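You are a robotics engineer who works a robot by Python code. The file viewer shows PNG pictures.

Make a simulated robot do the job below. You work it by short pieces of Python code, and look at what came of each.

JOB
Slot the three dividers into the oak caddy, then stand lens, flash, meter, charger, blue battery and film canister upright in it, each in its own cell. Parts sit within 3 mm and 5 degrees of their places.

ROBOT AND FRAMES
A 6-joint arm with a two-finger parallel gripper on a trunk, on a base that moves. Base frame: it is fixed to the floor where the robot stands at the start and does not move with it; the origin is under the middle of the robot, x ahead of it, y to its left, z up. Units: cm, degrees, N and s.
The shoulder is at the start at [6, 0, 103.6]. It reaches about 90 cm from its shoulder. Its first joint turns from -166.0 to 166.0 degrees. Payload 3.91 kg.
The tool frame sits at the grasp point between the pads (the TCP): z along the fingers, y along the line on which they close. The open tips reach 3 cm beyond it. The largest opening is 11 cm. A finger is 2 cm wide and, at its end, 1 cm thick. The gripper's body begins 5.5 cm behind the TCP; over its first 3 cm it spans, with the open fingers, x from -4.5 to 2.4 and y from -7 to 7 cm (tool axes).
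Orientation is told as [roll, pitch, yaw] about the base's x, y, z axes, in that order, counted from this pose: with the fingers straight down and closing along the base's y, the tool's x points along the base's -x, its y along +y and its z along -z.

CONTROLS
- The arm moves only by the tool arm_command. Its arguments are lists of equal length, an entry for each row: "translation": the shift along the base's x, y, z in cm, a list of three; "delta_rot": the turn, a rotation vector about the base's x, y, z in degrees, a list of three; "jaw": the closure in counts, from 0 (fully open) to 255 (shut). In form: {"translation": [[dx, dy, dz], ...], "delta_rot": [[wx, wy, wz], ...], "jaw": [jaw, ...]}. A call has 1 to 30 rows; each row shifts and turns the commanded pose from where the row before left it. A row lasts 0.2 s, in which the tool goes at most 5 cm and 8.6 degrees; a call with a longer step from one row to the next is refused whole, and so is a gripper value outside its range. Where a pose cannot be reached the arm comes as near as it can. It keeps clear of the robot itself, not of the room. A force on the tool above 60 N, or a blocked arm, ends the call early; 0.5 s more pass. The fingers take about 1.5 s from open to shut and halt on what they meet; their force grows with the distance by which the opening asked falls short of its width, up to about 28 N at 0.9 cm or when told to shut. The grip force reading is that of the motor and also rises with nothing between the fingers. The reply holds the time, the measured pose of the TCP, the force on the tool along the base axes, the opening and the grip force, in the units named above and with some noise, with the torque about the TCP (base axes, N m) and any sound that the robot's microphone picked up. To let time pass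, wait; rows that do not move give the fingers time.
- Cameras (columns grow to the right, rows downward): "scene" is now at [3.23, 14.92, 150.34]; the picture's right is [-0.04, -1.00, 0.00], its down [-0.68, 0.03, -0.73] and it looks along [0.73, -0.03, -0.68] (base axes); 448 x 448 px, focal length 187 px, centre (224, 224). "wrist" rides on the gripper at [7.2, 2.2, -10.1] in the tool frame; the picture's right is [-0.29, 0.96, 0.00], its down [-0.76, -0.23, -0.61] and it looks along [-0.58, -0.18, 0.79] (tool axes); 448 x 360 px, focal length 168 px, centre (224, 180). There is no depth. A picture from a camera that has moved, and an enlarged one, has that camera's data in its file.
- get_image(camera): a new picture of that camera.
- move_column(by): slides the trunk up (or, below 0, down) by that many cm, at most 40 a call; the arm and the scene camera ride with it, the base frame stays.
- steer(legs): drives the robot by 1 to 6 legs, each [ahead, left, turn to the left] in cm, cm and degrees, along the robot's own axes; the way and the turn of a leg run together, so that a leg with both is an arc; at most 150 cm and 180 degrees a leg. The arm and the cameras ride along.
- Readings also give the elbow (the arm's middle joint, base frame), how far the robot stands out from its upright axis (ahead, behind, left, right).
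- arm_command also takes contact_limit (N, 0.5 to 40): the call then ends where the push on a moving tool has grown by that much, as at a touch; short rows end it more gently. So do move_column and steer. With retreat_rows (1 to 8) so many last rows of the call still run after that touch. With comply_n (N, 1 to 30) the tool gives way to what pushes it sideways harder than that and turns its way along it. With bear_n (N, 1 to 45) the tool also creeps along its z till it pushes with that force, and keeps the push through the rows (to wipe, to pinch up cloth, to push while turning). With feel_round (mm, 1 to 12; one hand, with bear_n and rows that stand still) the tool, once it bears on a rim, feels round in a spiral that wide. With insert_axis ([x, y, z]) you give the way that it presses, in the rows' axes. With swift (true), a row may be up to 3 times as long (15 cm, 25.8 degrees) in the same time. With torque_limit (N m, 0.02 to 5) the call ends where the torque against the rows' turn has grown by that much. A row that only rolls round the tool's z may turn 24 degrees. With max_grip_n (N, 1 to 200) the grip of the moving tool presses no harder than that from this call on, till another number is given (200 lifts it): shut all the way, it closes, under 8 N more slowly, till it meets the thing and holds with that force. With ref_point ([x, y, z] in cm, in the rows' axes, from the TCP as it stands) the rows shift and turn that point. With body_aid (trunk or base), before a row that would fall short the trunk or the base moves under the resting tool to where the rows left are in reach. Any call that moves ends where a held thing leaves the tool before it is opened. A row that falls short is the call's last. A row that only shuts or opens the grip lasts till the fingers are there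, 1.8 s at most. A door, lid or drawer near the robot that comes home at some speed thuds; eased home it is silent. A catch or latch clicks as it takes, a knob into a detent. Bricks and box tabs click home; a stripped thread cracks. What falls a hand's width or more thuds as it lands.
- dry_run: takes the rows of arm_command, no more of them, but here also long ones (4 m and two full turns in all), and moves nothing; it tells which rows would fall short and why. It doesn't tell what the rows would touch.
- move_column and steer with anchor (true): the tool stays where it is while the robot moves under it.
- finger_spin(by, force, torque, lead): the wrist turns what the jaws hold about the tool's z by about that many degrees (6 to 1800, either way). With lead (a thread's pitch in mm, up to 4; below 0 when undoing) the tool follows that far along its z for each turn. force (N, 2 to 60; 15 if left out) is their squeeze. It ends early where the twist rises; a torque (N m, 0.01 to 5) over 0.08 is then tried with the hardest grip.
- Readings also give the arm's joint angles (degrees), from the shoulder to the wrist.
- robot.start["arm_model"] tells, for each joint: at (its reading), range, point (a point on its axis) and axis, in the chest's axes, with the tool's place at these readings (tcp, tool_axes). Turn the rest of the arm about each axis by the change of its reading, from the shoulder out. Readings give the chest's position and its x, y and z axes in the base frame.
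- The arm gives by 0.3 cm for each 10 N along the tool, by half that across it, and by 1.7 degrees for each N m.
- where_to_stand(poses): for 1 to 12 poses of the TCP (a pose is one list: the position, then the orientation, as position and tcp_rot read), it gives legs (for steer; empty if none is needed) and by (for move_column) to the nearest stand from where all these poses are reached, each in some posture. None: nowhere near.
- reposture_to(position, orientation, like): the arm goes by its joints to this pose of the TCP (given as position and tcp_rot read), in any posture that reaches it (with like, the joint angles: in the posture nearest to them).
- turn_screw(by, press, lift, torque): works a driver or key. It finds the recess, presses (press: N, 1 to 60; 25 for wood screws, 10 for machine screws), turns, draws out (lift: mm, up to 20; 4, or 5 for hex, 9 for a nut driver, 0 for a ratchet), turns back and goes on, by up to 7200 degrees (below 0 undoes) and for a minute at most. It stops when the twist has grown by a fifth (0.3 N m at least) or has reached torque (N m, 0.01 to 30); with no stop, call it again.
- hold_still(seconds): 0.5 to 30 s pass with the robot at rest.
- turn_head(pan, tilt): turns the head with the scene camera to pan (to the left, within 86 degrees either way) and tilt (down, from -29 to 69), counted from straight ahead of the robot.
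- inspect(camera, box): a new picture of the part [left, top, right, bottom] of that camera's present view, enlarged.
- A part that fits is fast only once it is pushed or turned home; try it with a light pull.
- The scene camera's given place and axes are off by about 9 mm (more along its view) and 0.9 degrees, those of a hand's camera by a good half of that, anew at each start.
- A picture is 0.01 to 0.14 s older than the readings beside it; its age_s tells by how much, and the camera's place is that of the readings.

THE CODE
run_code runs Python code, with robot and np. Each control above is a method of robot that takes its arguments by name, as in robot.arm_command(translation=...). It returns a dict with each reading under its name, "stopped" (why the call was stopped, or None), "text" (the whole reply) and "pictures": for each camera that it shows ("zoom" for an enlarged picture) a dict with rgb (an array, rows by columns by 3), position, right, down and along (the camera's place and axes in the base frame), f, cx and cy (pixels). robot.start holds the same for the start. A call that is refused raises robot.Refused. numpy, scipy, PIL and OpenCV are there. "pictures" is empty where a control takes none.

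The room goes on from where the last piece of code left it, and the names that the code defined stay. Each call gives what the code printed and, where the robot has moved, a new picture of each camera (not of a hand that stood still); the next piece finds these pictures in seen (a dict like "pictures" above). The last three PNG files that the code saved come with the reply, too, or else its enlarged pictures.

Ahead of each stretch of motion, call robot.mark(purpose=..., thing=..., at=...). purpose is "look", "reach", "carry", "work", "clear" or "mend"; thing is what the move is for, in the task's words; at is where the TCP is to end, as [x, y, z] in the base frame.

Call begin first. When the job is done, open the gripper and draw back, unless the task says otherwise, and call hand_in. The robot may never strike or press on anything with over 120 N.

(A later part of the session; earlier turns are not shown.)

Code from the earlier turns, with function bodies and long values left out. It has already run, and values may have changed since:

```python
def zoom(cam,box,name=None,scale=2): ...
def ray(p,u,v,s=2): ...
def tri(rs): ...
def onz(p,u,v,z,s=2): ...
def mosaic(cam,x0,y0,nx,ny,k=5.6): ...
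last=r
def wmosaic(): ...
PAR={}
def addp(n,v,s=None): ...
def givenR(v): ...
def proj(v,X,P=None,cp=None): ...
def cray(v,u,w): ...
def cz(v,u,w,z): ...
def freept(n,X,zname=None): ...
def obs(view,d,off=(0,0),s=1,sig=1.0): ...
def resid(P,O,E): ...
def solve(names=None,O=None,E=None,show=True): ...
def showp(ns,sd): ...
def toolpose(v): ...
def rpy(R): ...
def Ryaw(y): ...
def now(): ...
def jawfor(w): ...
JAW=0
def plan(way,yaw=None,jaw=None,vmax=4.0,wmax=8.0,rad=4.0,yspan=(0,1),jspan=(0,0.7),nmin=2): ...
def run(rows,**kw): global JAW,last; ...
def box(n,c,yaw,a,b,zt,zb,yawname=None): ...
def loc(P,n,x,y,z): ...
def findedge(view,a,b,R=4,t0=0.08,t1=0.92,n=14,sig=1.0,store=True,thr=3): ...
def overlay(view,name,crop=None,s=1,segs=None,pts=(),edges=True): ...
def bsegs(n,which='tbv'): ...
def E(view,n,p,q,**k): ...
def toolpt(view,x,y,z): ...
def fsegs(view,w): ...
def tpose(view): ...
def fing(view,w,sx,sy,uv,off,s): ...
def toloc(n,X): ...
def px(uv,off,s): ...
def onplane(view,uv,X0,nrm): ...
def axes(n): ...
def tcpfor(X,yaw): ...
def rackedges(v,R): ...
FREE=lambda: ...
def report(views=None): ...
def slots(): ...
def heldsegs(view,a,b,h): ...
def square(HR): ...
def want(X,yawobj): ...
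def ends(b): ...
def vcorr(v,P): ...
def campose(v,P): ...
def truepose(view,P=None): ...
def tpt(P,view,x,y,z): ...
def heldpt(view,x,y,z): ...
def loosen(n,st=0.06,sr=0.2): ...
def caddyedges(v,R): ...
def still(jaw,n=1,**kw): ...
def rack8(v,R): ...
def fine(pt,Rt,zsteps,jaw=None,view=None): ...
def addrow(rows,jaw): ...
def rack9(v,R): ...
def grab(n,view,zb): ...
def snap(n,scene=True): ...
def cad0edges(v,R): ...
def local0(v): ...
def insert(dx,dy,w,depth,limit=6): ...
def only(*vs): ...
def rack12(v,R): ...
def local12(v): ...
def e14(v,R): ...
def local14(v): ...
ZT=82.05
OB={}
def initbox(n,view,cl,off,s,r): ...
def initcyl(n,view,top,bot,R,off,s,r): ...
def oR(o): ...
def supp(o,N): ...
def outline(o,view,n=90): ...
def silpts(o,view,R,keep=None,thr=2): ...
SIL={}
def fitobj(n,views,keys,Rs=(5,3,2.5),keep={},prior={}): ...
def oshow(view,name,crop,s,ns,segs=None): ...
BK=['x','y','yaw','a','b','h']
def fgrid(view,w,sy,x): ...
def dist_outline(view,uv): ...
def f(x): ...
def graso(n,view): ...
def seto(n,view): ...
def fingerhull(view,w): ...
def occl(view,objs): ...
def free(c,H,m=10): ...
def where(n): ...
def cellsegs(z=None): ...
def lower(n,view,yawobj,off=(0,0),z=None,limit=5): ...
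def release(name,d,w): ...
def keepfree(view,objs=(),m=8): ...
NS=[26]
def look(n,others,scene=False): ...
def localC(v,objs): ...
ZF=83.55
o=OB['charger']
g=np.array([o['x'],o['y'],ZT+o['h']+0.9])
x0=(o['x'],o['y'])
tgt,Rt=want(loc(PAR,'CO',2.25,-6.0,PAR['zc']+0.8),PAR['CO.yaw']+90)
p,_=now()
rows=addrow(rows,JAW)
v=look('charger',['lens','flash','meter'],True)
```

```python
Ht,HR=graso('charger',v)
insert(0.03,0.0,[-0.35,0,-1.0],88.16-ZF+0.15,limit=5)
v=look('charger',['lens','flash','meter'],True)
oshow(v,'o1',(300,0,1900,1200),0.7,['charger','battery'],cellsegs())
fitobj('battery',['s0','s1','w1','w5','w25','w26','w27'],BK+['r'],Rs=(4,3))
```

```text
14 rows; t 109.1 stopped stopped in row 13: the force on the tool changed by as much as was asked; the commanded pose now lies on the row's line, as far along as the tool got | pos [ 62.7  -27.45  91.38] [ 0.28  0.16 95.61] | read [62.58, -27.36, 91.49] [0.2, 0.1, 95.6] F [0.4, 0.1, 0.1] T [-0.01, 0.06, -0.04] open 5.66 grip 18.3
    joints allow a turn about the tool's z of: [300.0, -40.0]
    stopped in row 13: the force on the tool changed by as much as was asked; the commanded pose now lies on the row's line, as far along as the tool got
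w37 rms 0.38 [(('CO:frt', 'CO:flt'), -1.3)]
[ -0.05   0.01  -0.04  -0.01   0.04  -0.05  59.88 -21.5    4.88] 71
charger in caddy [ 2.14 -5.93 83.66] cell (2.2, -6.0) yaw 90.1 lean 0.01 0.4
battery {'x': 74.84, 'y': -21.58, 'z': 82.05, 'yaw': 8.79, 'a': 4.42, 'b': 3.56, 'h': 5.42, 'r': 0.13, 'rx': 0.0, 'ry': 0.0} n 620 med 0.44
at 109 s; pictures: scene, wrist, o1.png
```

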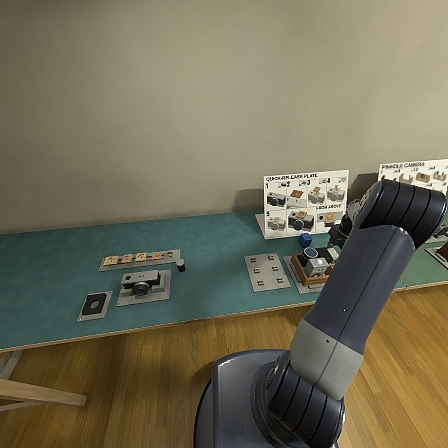

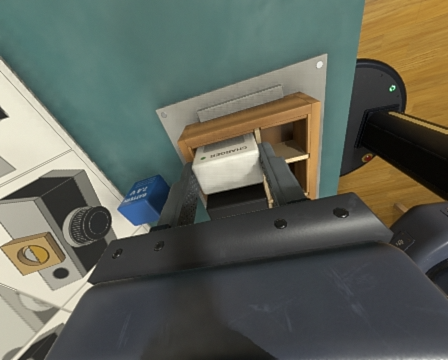

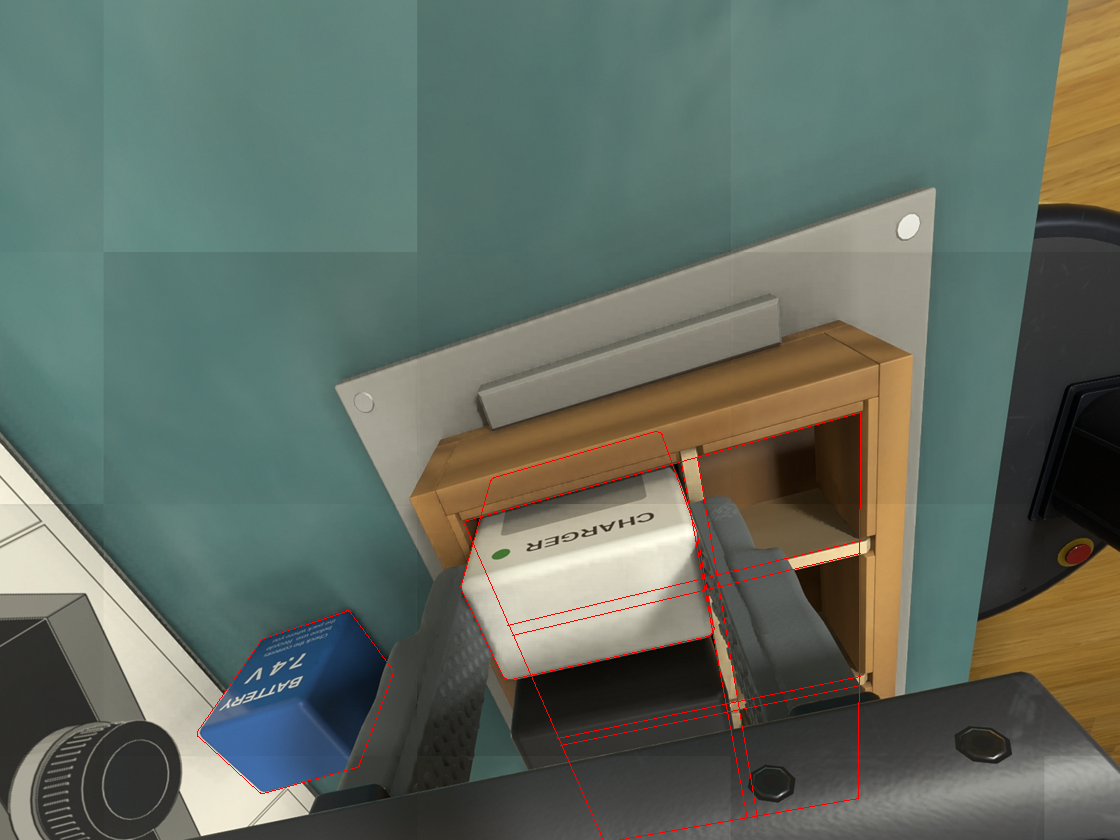

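```python
ex,ey=axes('CO')
release('charger',0.14*ex-0.06*ey+[0,0,-0.05],7.2); OB['charger'].update(z=ZF,rx=0,ry=0)
o=OB['battery']; o.update(a=4.4,b=3.6,h=5.45,yaw=9.1,r=0.15)
DA=np.degrees(np.arctan2(3.6,4.4)); yg=o['yaw']+DA+90
g=np.array([o['x'],o['y'],ZT+o['h']+1.6])+Ryaw(yg)@np.array([0.6,0,0]); print(g,yg)
p,_=now()
rows=plan([[p[0],p[1],97],[g[0],g[1],96.5],g+[0,0,2.6]],yaw=yg,jaw=jawfor(7.8),yspan=(0.2,0.9),jspan=(0.2,0.5),rad=2.5,vmax=3)
t=robot.dry_run(**rows)['text']; print(t)
if 'every row is in reach' in t:
    robot.mark(purpose='reach',thing='blue battery',at=g.tolist())
    run(rows)
    snap('38'); NS[0]=42
    oshow('w38','o1',(300,100,1900,1200),0.8,['battery'])
    oshow('s38','o2',(200,140,620,560),2,['battery'])
```

```text
2 rows; t 109.7 stopped None | pos [ 62.8  -27.47  91.5 ] [ 0.27  0.16 95.65] | read [62.72, -27.4, 91.51] [0.3, 0.0, 95.6] F [-0.5, -0.5, -0.4] T [-0.01, 0.02, 0.04] open 7.21 grip 0.0
    joints allow a turn about the tool's z of: [300.0, -40.0]
[ 75.29 -21.98  89.1 ] 138.38940686250035
every row is in reach
10 rows; t 112.1 stopped None | pos [ 75.28 -22.09  91.68] [ -0.15   0.02 138.36] | read [75.27, -21.91, 91.48] [-0.2, 0.1, 138.4] F [0.1, 0.1, -0.3] T [0.03, 0.02, 0.0] open 7.74 grip 0.0
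    joints allow a turn about the tool's z of: [330.0, 0.0]
at 112 s; pictures: scene, wrist, o1.png, o2.png
```

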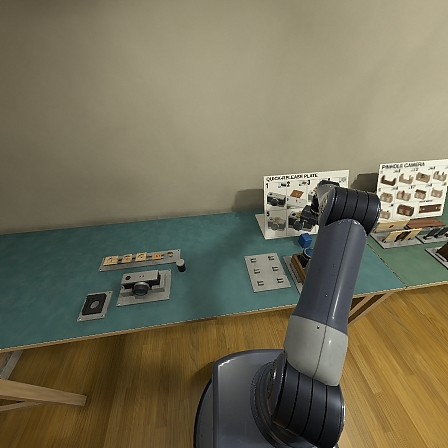

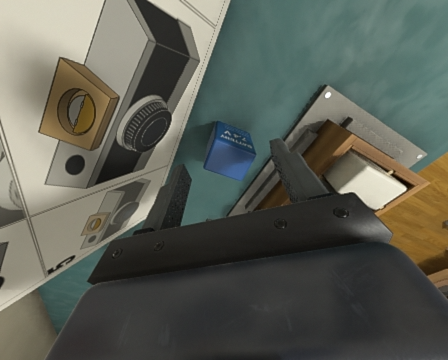

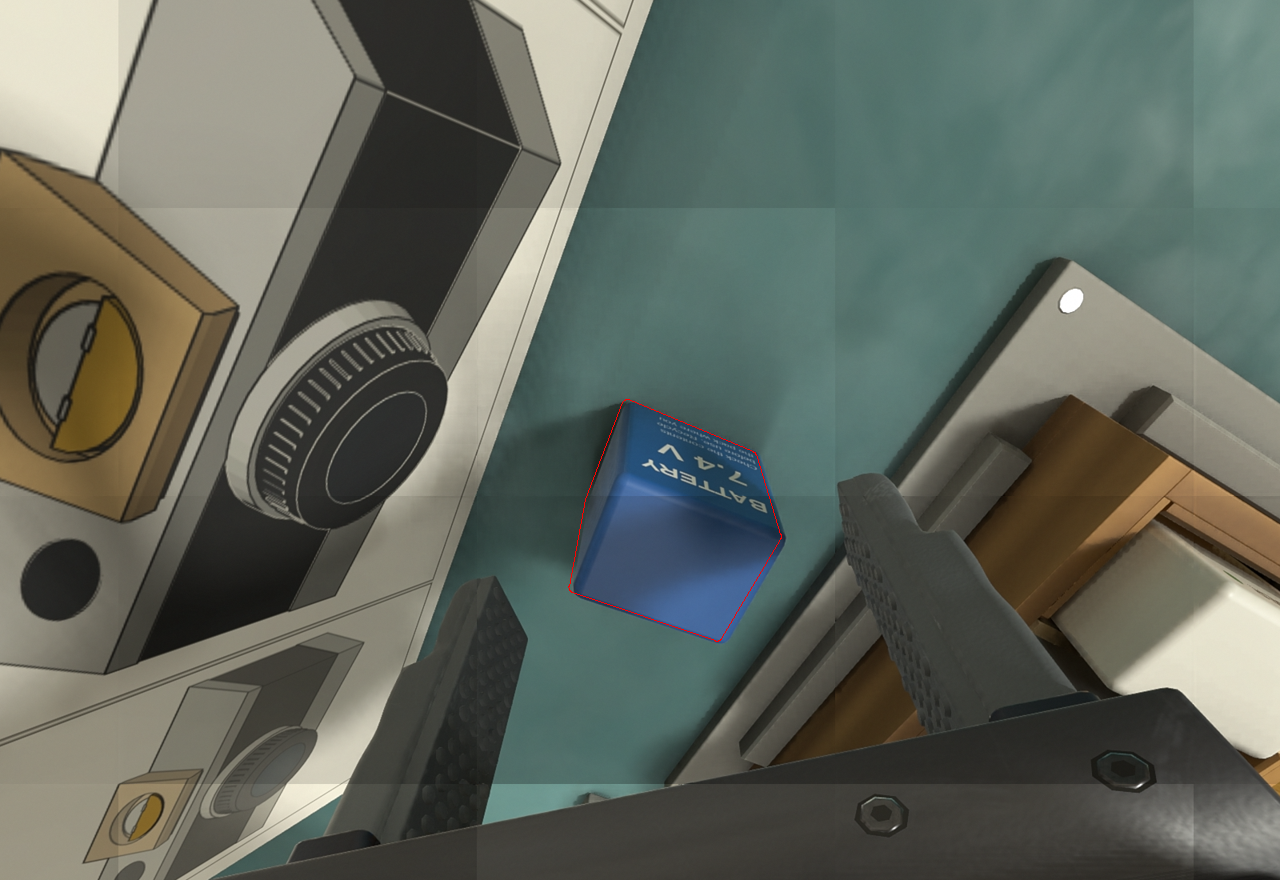

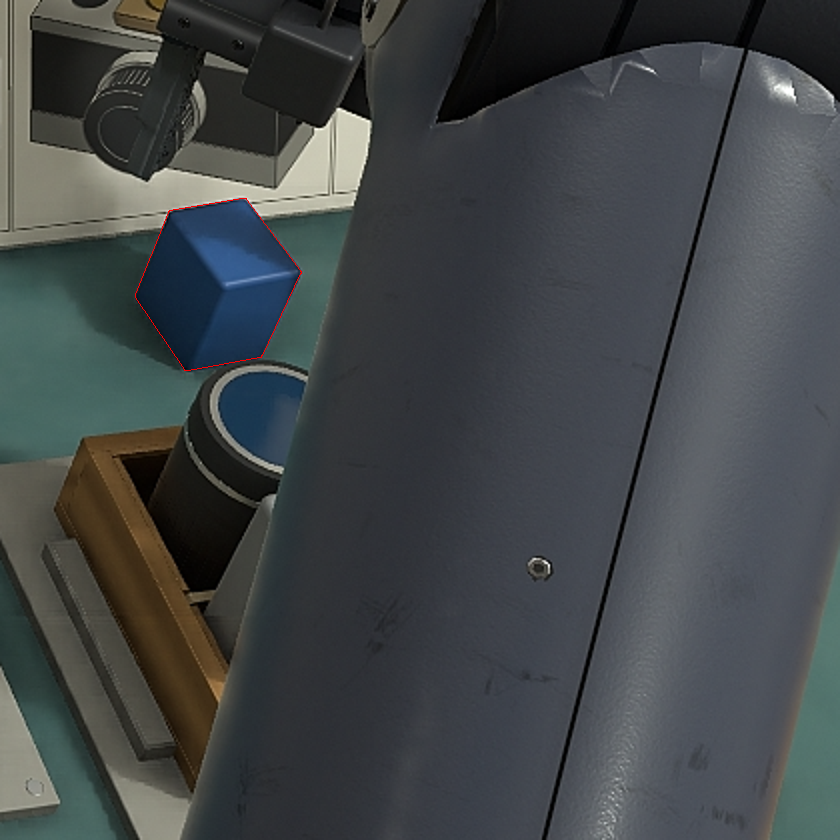

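```python
def corners(view):
    p,R=truepose(view); o=OB['battery']; Ro=oR(o)
    C=np.array([R.T@(np.array([o['x'],o['y'],o['z']])+Ro@np.array([s*2.2,s*1.8,o['h']])-p) for s in(1,-1)]); print('top corners in the tool frame',C.tolist().__class__ and C.round(2).tolist()); return C
fitobj('battery',['w38'],['x','y','yaw','z'],Rs=(8,4,3),prior={'z':0.03}); corners('w38')
g=np.array([o['x'],o['y'],o['z']+o['h']+1.62])+Ryaw(yg)@np.array([0.6,-0.03,0])
rows=fine(g,Ryaw(138.3),[1,1.3,0.7,0.3],view='w38'); rows['jaw']=[JAW,JAW,jawfor(7.2),jawfor(6.6)]
run(rows)
snap('39',False); fitobj('battery',['w39'],['x','y','yaw','z'],Rs=(8,4,3),prior={'z':0.03},keep=keepfree('w39',m=2)); corners('w39')
oshow('w39','o1',(800,500,1600,1100),1.6,['battery'],fsegs('w39',last['opening']))
```

```text
battery {'x': 74.77, 'y': -21.63, 'z': 82.19, 'yaw': 9.38, 'a': 4.4, 'b': 3.6, 'h': 5.45, 'r': 0.15, 'rx': 0.0, 'ry': 0.0} n 82 med 0.46
top corners in the tool frame [[-0.71, -2.84, 4.06], [-0.68, 2.84, 4.04]]
  corr [-0.04  0.09 -2.43] [-0.1   0.11 -0.06]
4 rows; t 113.3 stopped None | pos [ 75.31 -21.84  89.11] [ -0.03  -0.19 138.2 ] | read [75.23, -21.79, 89.17] [-0.1, 0.0, 138.2] F [0.0, -0.6, -0.2] T [0.02, -0.01, -0.01] open 6.56 grip 0.0
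    joints allow a turn about the tool's z of: [330.0, 0.0]
battery {'x': 74.87, 'y': -21.59, 'z': 82.04, 'yaw': 8.51, 'a': 4.4, 'b': 3.6, 'h': 5.45, 'r': 0.15, 'rx': 0.0, 'ry': 0.0} n 90 med 0.42
top corners in the tool frame [[-0.47, -2.74, 1.63], [-0.51, 2.95, 1.63]]
at 113 s; pictures: scene, wrist, o1.png
```

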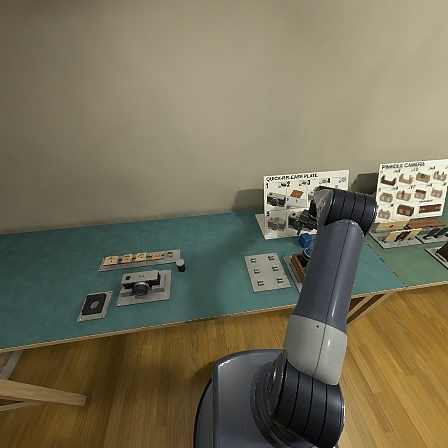

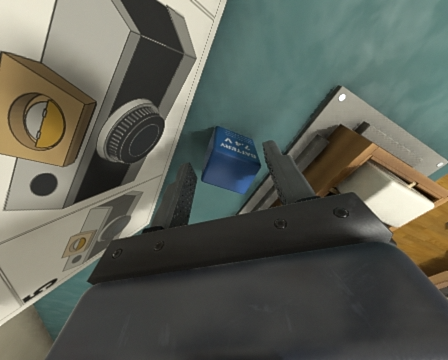

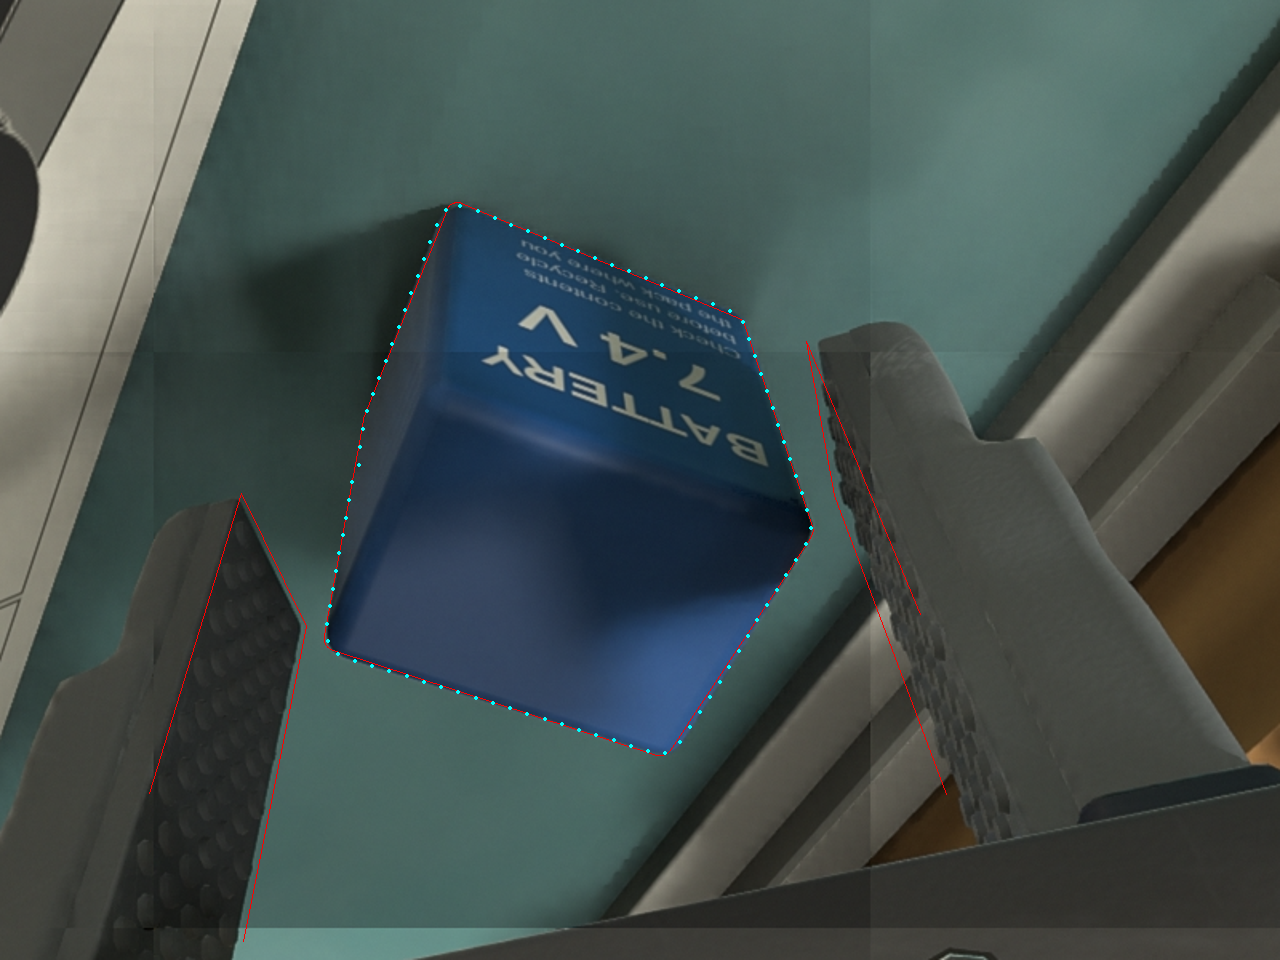

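```python
p,R=truepose('w39'); d=R@np.array([0.12,0.05,0]); d[2]=0
run(dict(translation=[d.tolist()],delta_rot=[[0,0,0]],jaw=[jawfor(6.2)]))
snap('40',False); fitobj('battery',['w40'],['x','y','yaw','z'],Rs=(8,4,3),prior={'z':0.03},keep=keepfree('w40',m=2)); C=corners('w40')
if -0.72<C[:,0].mean()<-0.53 and abs(C[:,1].mean()-0.04)<0.13:
    still(255,max_grip_n=12)
    snap('41',False); fitobj('battery',['w41'],['x','y','yaw','z'],Rs=(8,4,3),prior={'z':0.03},keep=keepfree('w41',m=2)); C=corners('w41')
    oshow('w41','o1',(800,500,1600,1100),1.6,['battery'],fsegs('w41',last['opening']))
```

```text
1 rows; t 114.0 stopped None | pos [ 75.44 -22.1   89.17] [  0.02  -0.13 138.15] | read [75.36, -21.9, 89.19] [-0.1, -0.1, 138.2] F [0.4, 0.1, -0.1] T [-0.03, 0.0, 0.0] open 6.27 grip 0.0
    joints allow a turn about the tool's z of: [330.0, 0.0]
battery {'x': 74.91, 'y': -21.73, 'z': 82.07, 'yaw': 9.18, 'a': 4.4, 'b': 3.6, 'h': 5.45, 'r': 0.15, 'rx': 0.0, 'ry': 0.0} n 84 med 0.52
top corners in the tool frame [[-0.66, -2.77, 1.65], [-0.62, 2.92, 1.65]]
1 rows; t 114.8 stopped None | pos [ 75.45 -22.13  89.19] [  0.04  -0.24 138.16] | read [75.37, -21.92, 89.21] [-0.1, -0.2, 138.2] F [-0.1, -0.2, 0.0] T [-0.03, 0.01, 0.0] open 5.77 grip 10.8
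    mean force: [-0.09, 0.1, -0.2]
    joints allow a turn about the tool's z of: [330.0, 0.0]
battery {'x': 74.96, 'y': -21.74, 'z': 82.14, 'yaw': 9.1, 'a': 4.4, 'b': 3.6, 'h': 5.45, 'r': 0.15, 'rx': 0.0, 'ry': 0.0} n 75 med 0.33
top corners in the tool frame [[-0.62, -2.8, 1.6], [-0.6, 2.88, 1.6]]
at 115 s; pictures: scene, wrist, o1.png
```

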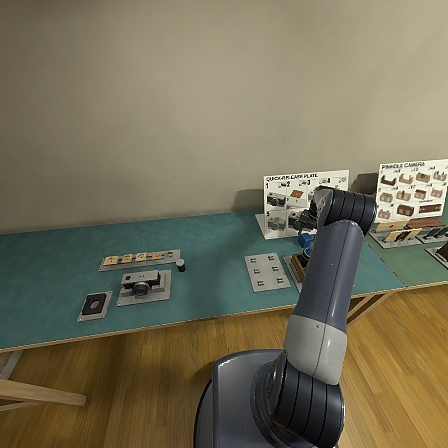

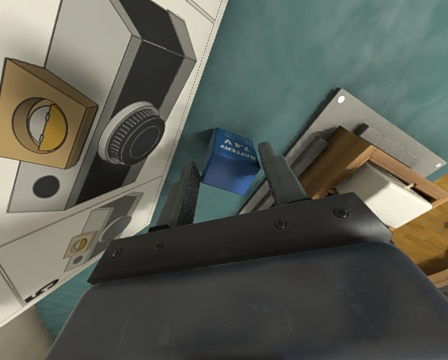

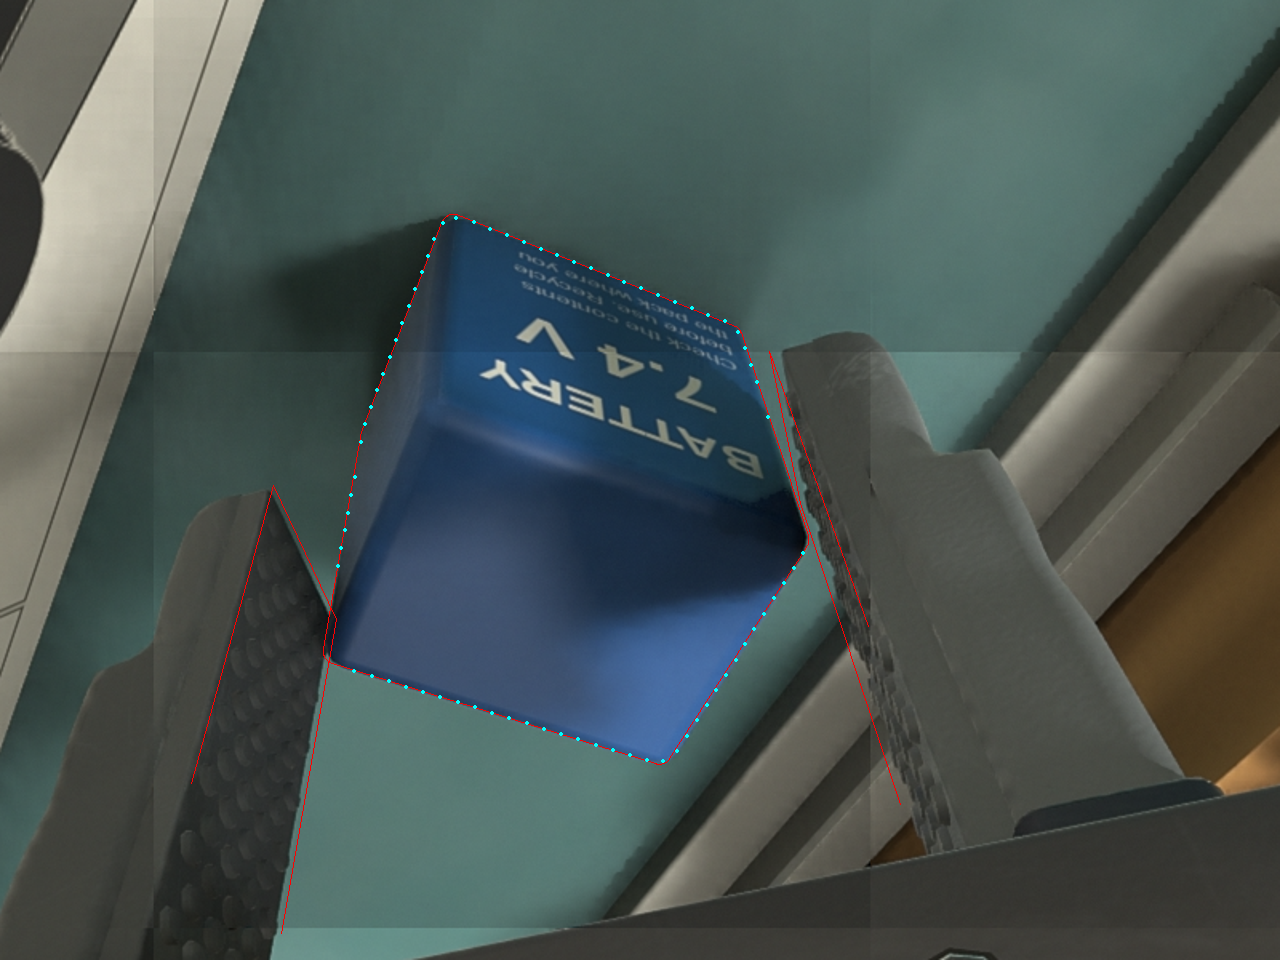

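```python
Ht,HR=graso('battery','w41'); print(Ht)
YB=PAR['CO.yaw']-90
tgt,Rt=want(loc(PAR,'CO',-3.35,-1.45,90.4),YB); print(tgt,rpy(Rt))
robot.mark(purpose='carry',thing='blue battery',at=(tgt-[0,0,6.85]).tolist())
run(dict(translation=[[0,0,0.5],[0,0,0.9]],delta_rot=[[0,0,0]]*2,jaw=[255]*2))
snap('42',False); NS[0]=43; seto('battery','w42'); fitobj('battery',['w42'],['x','y','yaw','z'],Rs=(6,3),prior={'z':0.05},keep=keepfree('w42',m=2)); C2=corners('w42')
if np.abs(C2-C).max()<0.12 and last['opening']>5.6:
    p,_=now(); via=want(loc(PAR,'CO',-4.2,-2.6,94),YB)[0]
    rows=plan([[p[0],p[1],101],via,tgt],yaw=rpy(Rt)[2],yspan=(0.05,0.75),rad=2.5,vmax=3)
    run(addrow(rows,255))
    v=look('battery',['lens','flash','meter','charger'],True)
    fitobj('battery',[v],['x','y','yaw','z'],Rs=(6,3),prior={'z':0.03},keep=keepfree(v,m=2)); corners(v); where('battery')
    oshow(v,'o1',(500,200,1800,1200),1.2,['battery','charger','flash','meter'],cellsegs())
    oshow('s'+v[1:],'o2',(200,240,560,560),3,['meter','battery'])
```

```text
[-0.59  0.03  7.05]
[ 56.25 -23.68  97.45] [ 0.04 -0.24 43.94]
2 rows; t 115.6 stopped None | pos [ 75.34 -21.98  90.63] [ -0.02  -0.27 138.26] | read [75.33, -22.01, 90.62] [0.0, -0.2, 138.2] F [0.5, -0.1, -1.3] T [-0.01, -0.02, -0.03] open 5.76 grip 10.5
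    joints allow a turn about the tool's z of: [330.0, 0.0]
battery {'x': 74.84, 'y': -21.57, 'z': 83.55, 'yaw': 9.46, 'a': 4.4, 'b': 3.6, 'h': 5.45, 'r': 0.15, 'rx': 0.07, 'ry': -0.01} n 78 med 0.47
top corners in the tool frame [[-0.65, -2.81, 1.63], [-0.6, 2.87, 1.63]]
18 rows; t 119.7 stopped None | pos [ 56.22 -23.63  97.51] [ 0.02  0.1  43.86] | read [56.2, -23.72, 97.37] [0.0, 0.2, 43.7] F [0.0, 0.1, -1.4] T [0.0, -0.01, -0.02] open 5.76 grip 10.4
    joints allow a turn about the tool's z of: [250.0, -90.0]
w43 rms 0.23 []
[  0.03  -0.05  -0.08   0.02  -0.06  -0.07  59.87 -21.49   4.9 ] 126
battery in caddy [-3.35 -1.48 90.37] cell (-3.2, -1.4) yaw -90.16 lean -0.23 0.17
battery {'x': 56.67, 'y': -23.24, 'z': 90.36, 'yaw': -85.23, 'a': 4.4, 'b': 3.6, 'h': 5.45, 'r': 0.15, 'rx': -0.23, 'ry': 0.17} n 76 med 0.43
top corners in the tool frame [[-0.63, -2.8, 1.61], [-0.6, 2.88, 1.61]]
battery in caddy [-3.35 -1.47 90.36] cell (-3.2, -1.4) yaw -90.13 lean -0.23 0.17
at 120 s; pictures: scene, wrist, o1.png, o2.png
```

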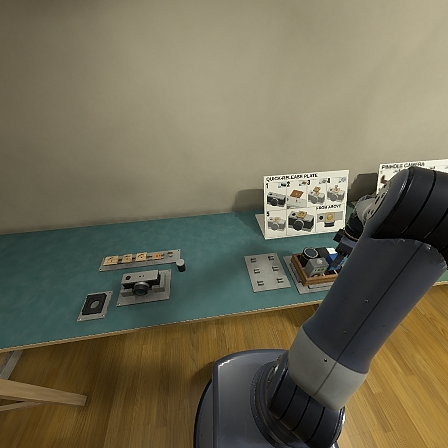

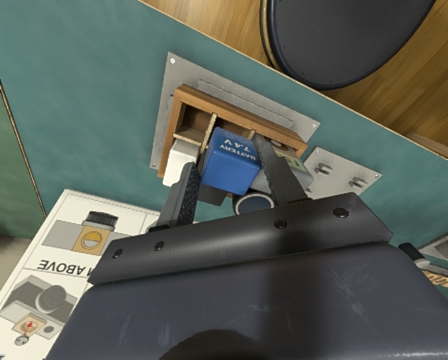

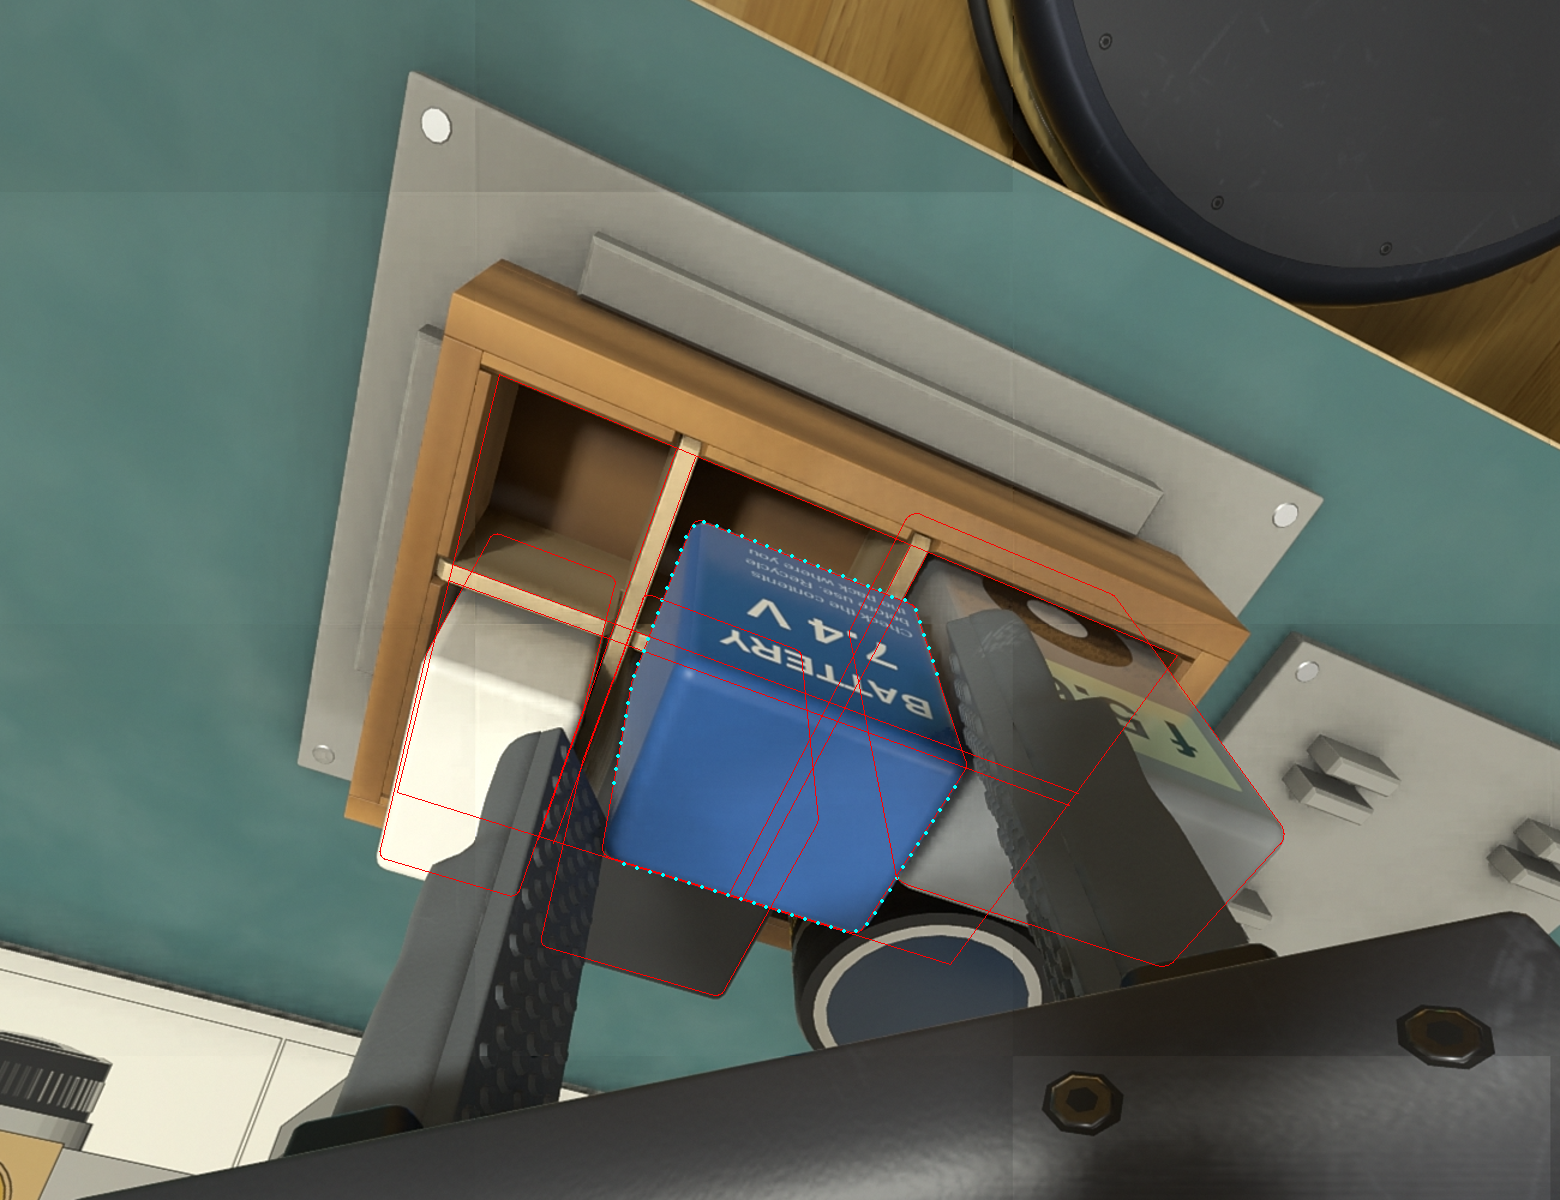

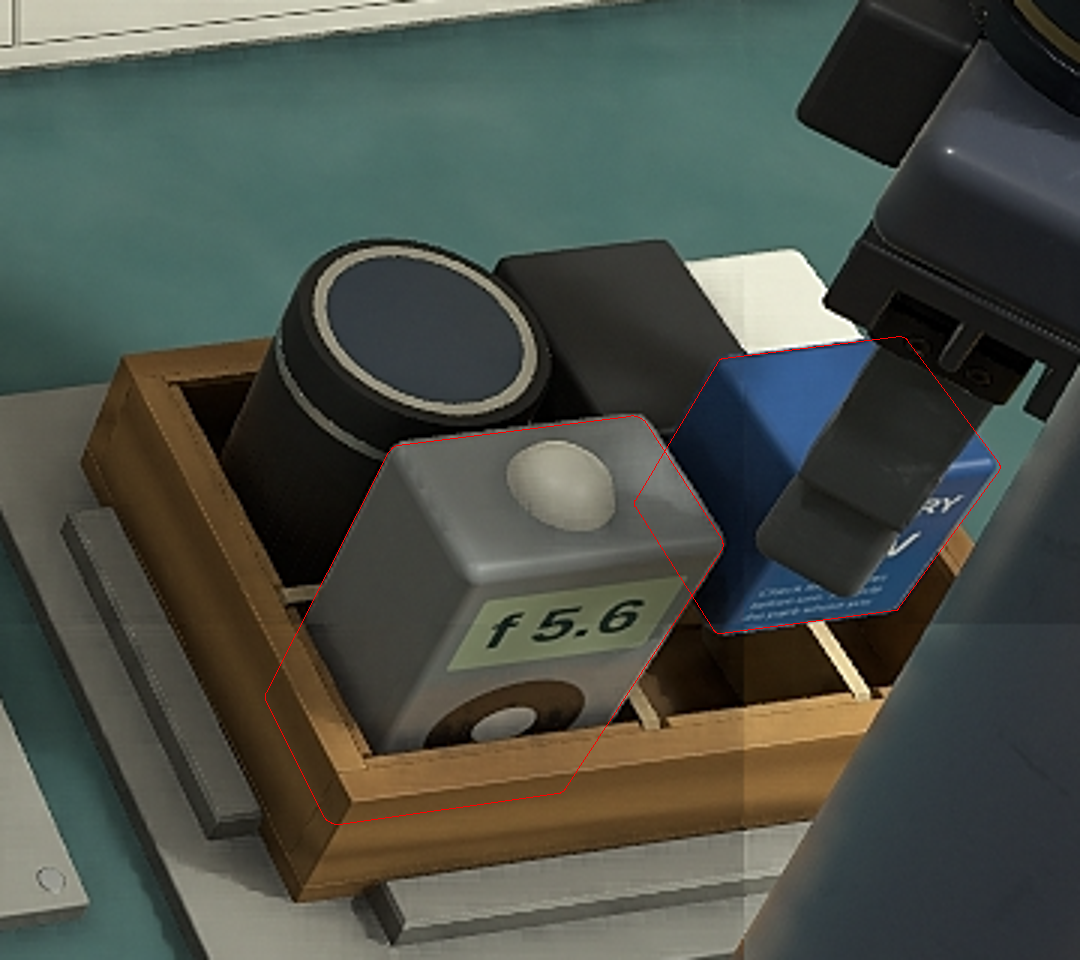

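```python
Ht,HR=graso('battery',v)
H=occl(v,['battery'])
fitobj('charger',[v],['x','y'],Rs=(6,3),keep={v:lambda c:free(c,H,4) and c[1]>705}); where('charger')
def room(view):
    p,R=truepose(view)
    for n in('meter','flash','charger','battery'):
        q=OB[n]; C=np.array([R.T@(np.array([q['x'],q['y'],q['z']])+oR(q)@np.array([sx*q['a']/2,sy*q['b']/2,q['h']])-p) for sx in(1,-1) for sy in(1,-1)])
        print(' ',n,'nearest top corner, tool frame',C[np.argmax(C[:,0])])
room(v)
ex,ey=axes('CO'); d=0.06*ex+0.08*ey
T=[[d[0],d[1],-0.3]]+[[0,0,-0.5]]*4+[[0,0,-0.35]]
run(dict(translation=T,delta_rot=[[0,0,0]]*6,jaw=[255]*6),contact_limit=3)
v=look('battery',['lens','flash','meter','charger'],True)
fitobj('battery',[v],['x','y','yaw','z'],Rs=(6,3),prior={'z':0.03},keep=keepfree(v,m=2)); corners(v); where('battery'); room(v)
oshow(v,'o1',(500,100,1900,1200),0.9,['battery'],cellsegs())
oshow('s'+v[1:],'o2',(300,300,560,520),4,[])
```

```text
charger {'x': 62.71, 'y': -27.26, 'z': 83.55, 'yaw': 94.97, 'a': 3.2, 'b': 5.62, 'h': 6.52, 'r': 0.2, 'rx': 0.0, 'ry': 0.0} n 31 med 0.26
charger in caddy [ 2.33 -5.99 83.55] cell (2.2, -6.0) yaw 90.07 lean 0 0
  meter nearest top corner, tool frame [-1.26  3.5   3.55]
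  flash nearest top corner, tool frame [-1.44 -3.36  6.17]
  charger nearest top corner, tool frame [ 1.02 -6.53  7.35]
  battery nearest top corner, tool frame [ 2.17 -0.54  1.6 ]
6 rows; t 121.2 stopped None | pos [ 56.41 -23.71  94.67] [ 0.13  0.19 43.92] | read [56.26, -23.57, 94.75] [0.0, 0.2, 43.7] F [0.2, -1.3, -1.1] T [-0.01, -0.01, 0.0] open 5.76 grip 10.4
    joints allow a turn about the tool's z of: [250.0, -90.0]
w44 rms 0.2 []
[ -0.03  -0.02  -0.05   0.03   0.08  -0.11  59.89 -21.5    4.93] 120
battery in caddy [-3.3  -1.51 87.56] cell (-3.2, -1.4) yaw -90.14 lean -0.2 0.44
battery {'x': 56.74, 'y': -23.29, 'z': 87.56, 'yaw': -85.11, 'a': 4.4, 'b': 3.6, 'h': 5.45, 'r': 0.15, 'rx': -0.2, 'ry': 0.44} n 70 med 0.36
top corners in the tool frame [[-0.63, -2.81, 1.61], [-0.59, 2.88, 1.61]]
battery in caddy [-3.3  -1.52 87.56] cell (-3.2, -1.4) yaw -90.03 lean -0.2 0.44
  meter nearest top corner, tool frame [-1.22  3.6   0.76]
  flash nearest top corner, tool frame [-1.4  -3.27  3.35]
  charger nearest top corner, tool frame [ 1.05 -6.44  4.53]
  battery nearest top corner, tool frame [ 2.17 -0.55  1.6 ]
at 121 s; pictures: scene, wrist, o1.png, o2.png
```

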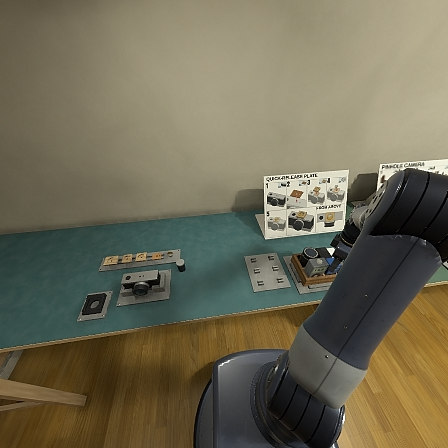

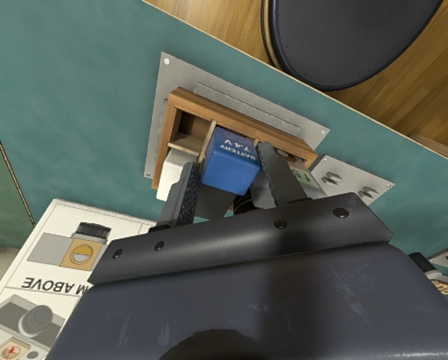

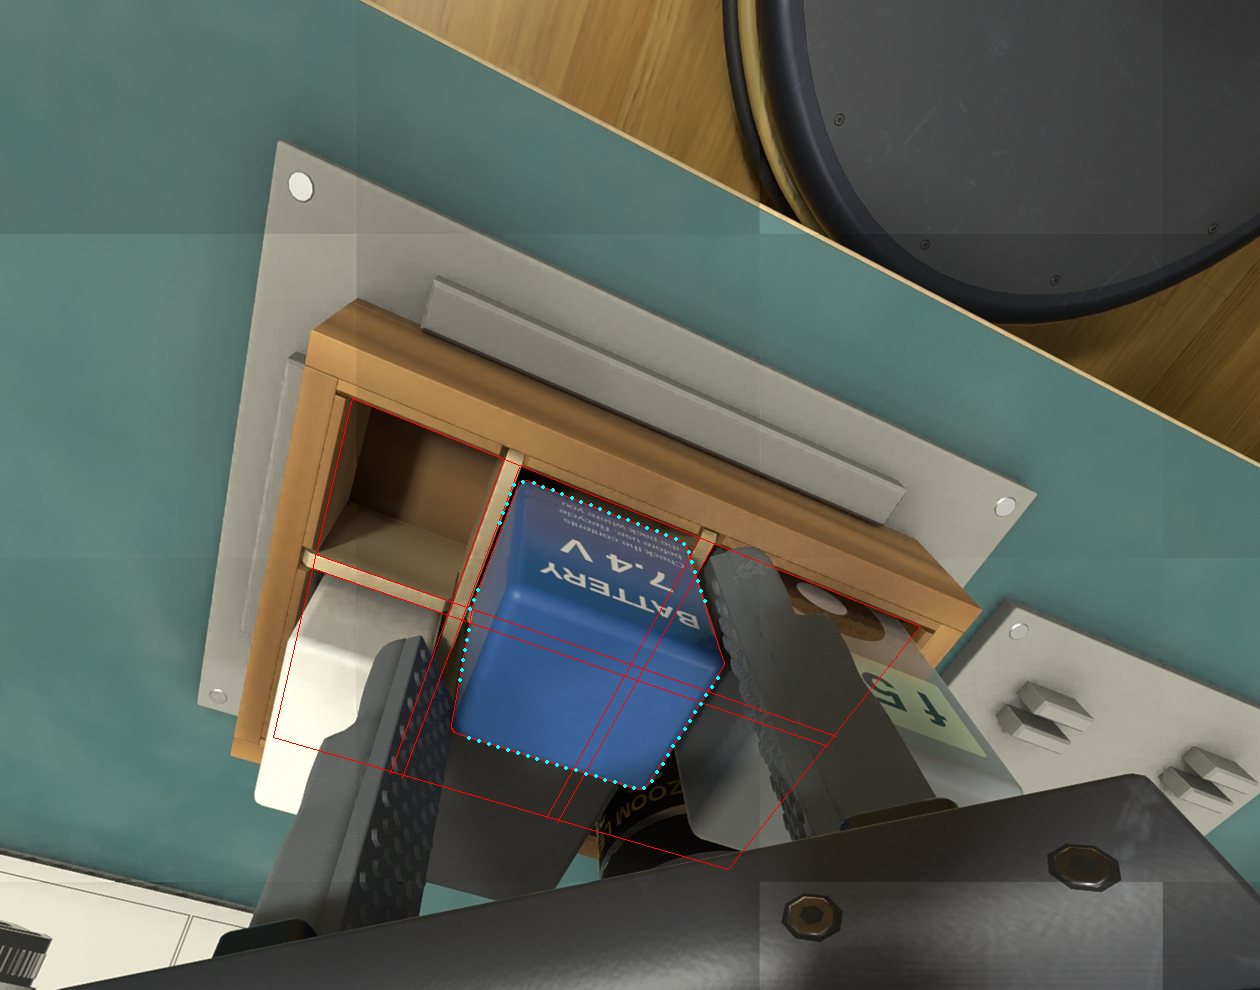

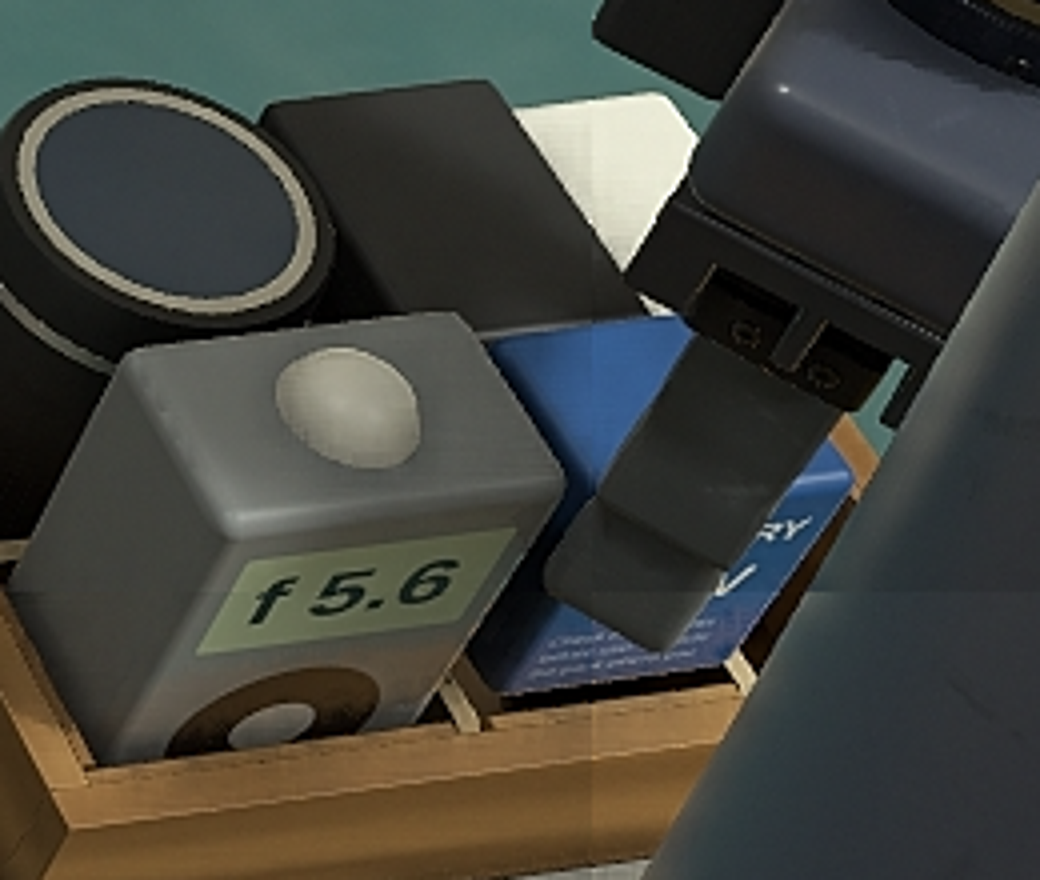

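```python
insert(-0.02,0.13,[0,-0.2,0],87.56-ZF+0.12,limit=3)
v=look('battery',['lens','flash','meter','charger'],True); room(v)
oshow(v,'o1',(500,0,2000,1200),0.9,['battery','charger'],cellsegs())
oshow('s'+v[1:],'o2',(300,300,560,520),4,['battery','meter'])
```

```text
12 rows; t 122.7 stopped stopped in row 5: the force on the tool changed by as much as was asked; the commanded pose now lies on the row's line, as far along as the tool got | pos [ 56.28 -23.45  94.03] [ 0.02  0.16 43.79] | read [56.34, -23.5, 94.12] [0.1, 0.2, 43.9] F [0.7, 0.2, -1.7] T [0.02, -0.01, 0.02] open 5.76 grip 10.1
    joints allow a turn about the tool's z of: [250.0, -90.0]
    stopped in row 5: the force on the tool changed by as much as was asked; the commanded pose now lies on the row's line, as far along as the tool got
w45 rms 0.24 []
[  0.05  -0.06   0.01   0.11  -0.05   0.02  59.87 -21.49   4.91] 124
battery in caddy [-3.27 -1.29 86.98] cell (-3.2, -1.4) yaw -90.12 lean -0.18 0.22
  meter nearest top corner, tool frame [-1.09  3.42  0.17]
  flash nearest top corner, tool frame [-1.26 -3.44  2.78]
  charger nearest top corner, tool frame [ 1.2  -6.62  3.96]
  battery nearest top corner, tool frame [ 2.17 -0.54  1.6 ]
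at 123 s; pictures: scene, wrist, o1.png, o2.png
```

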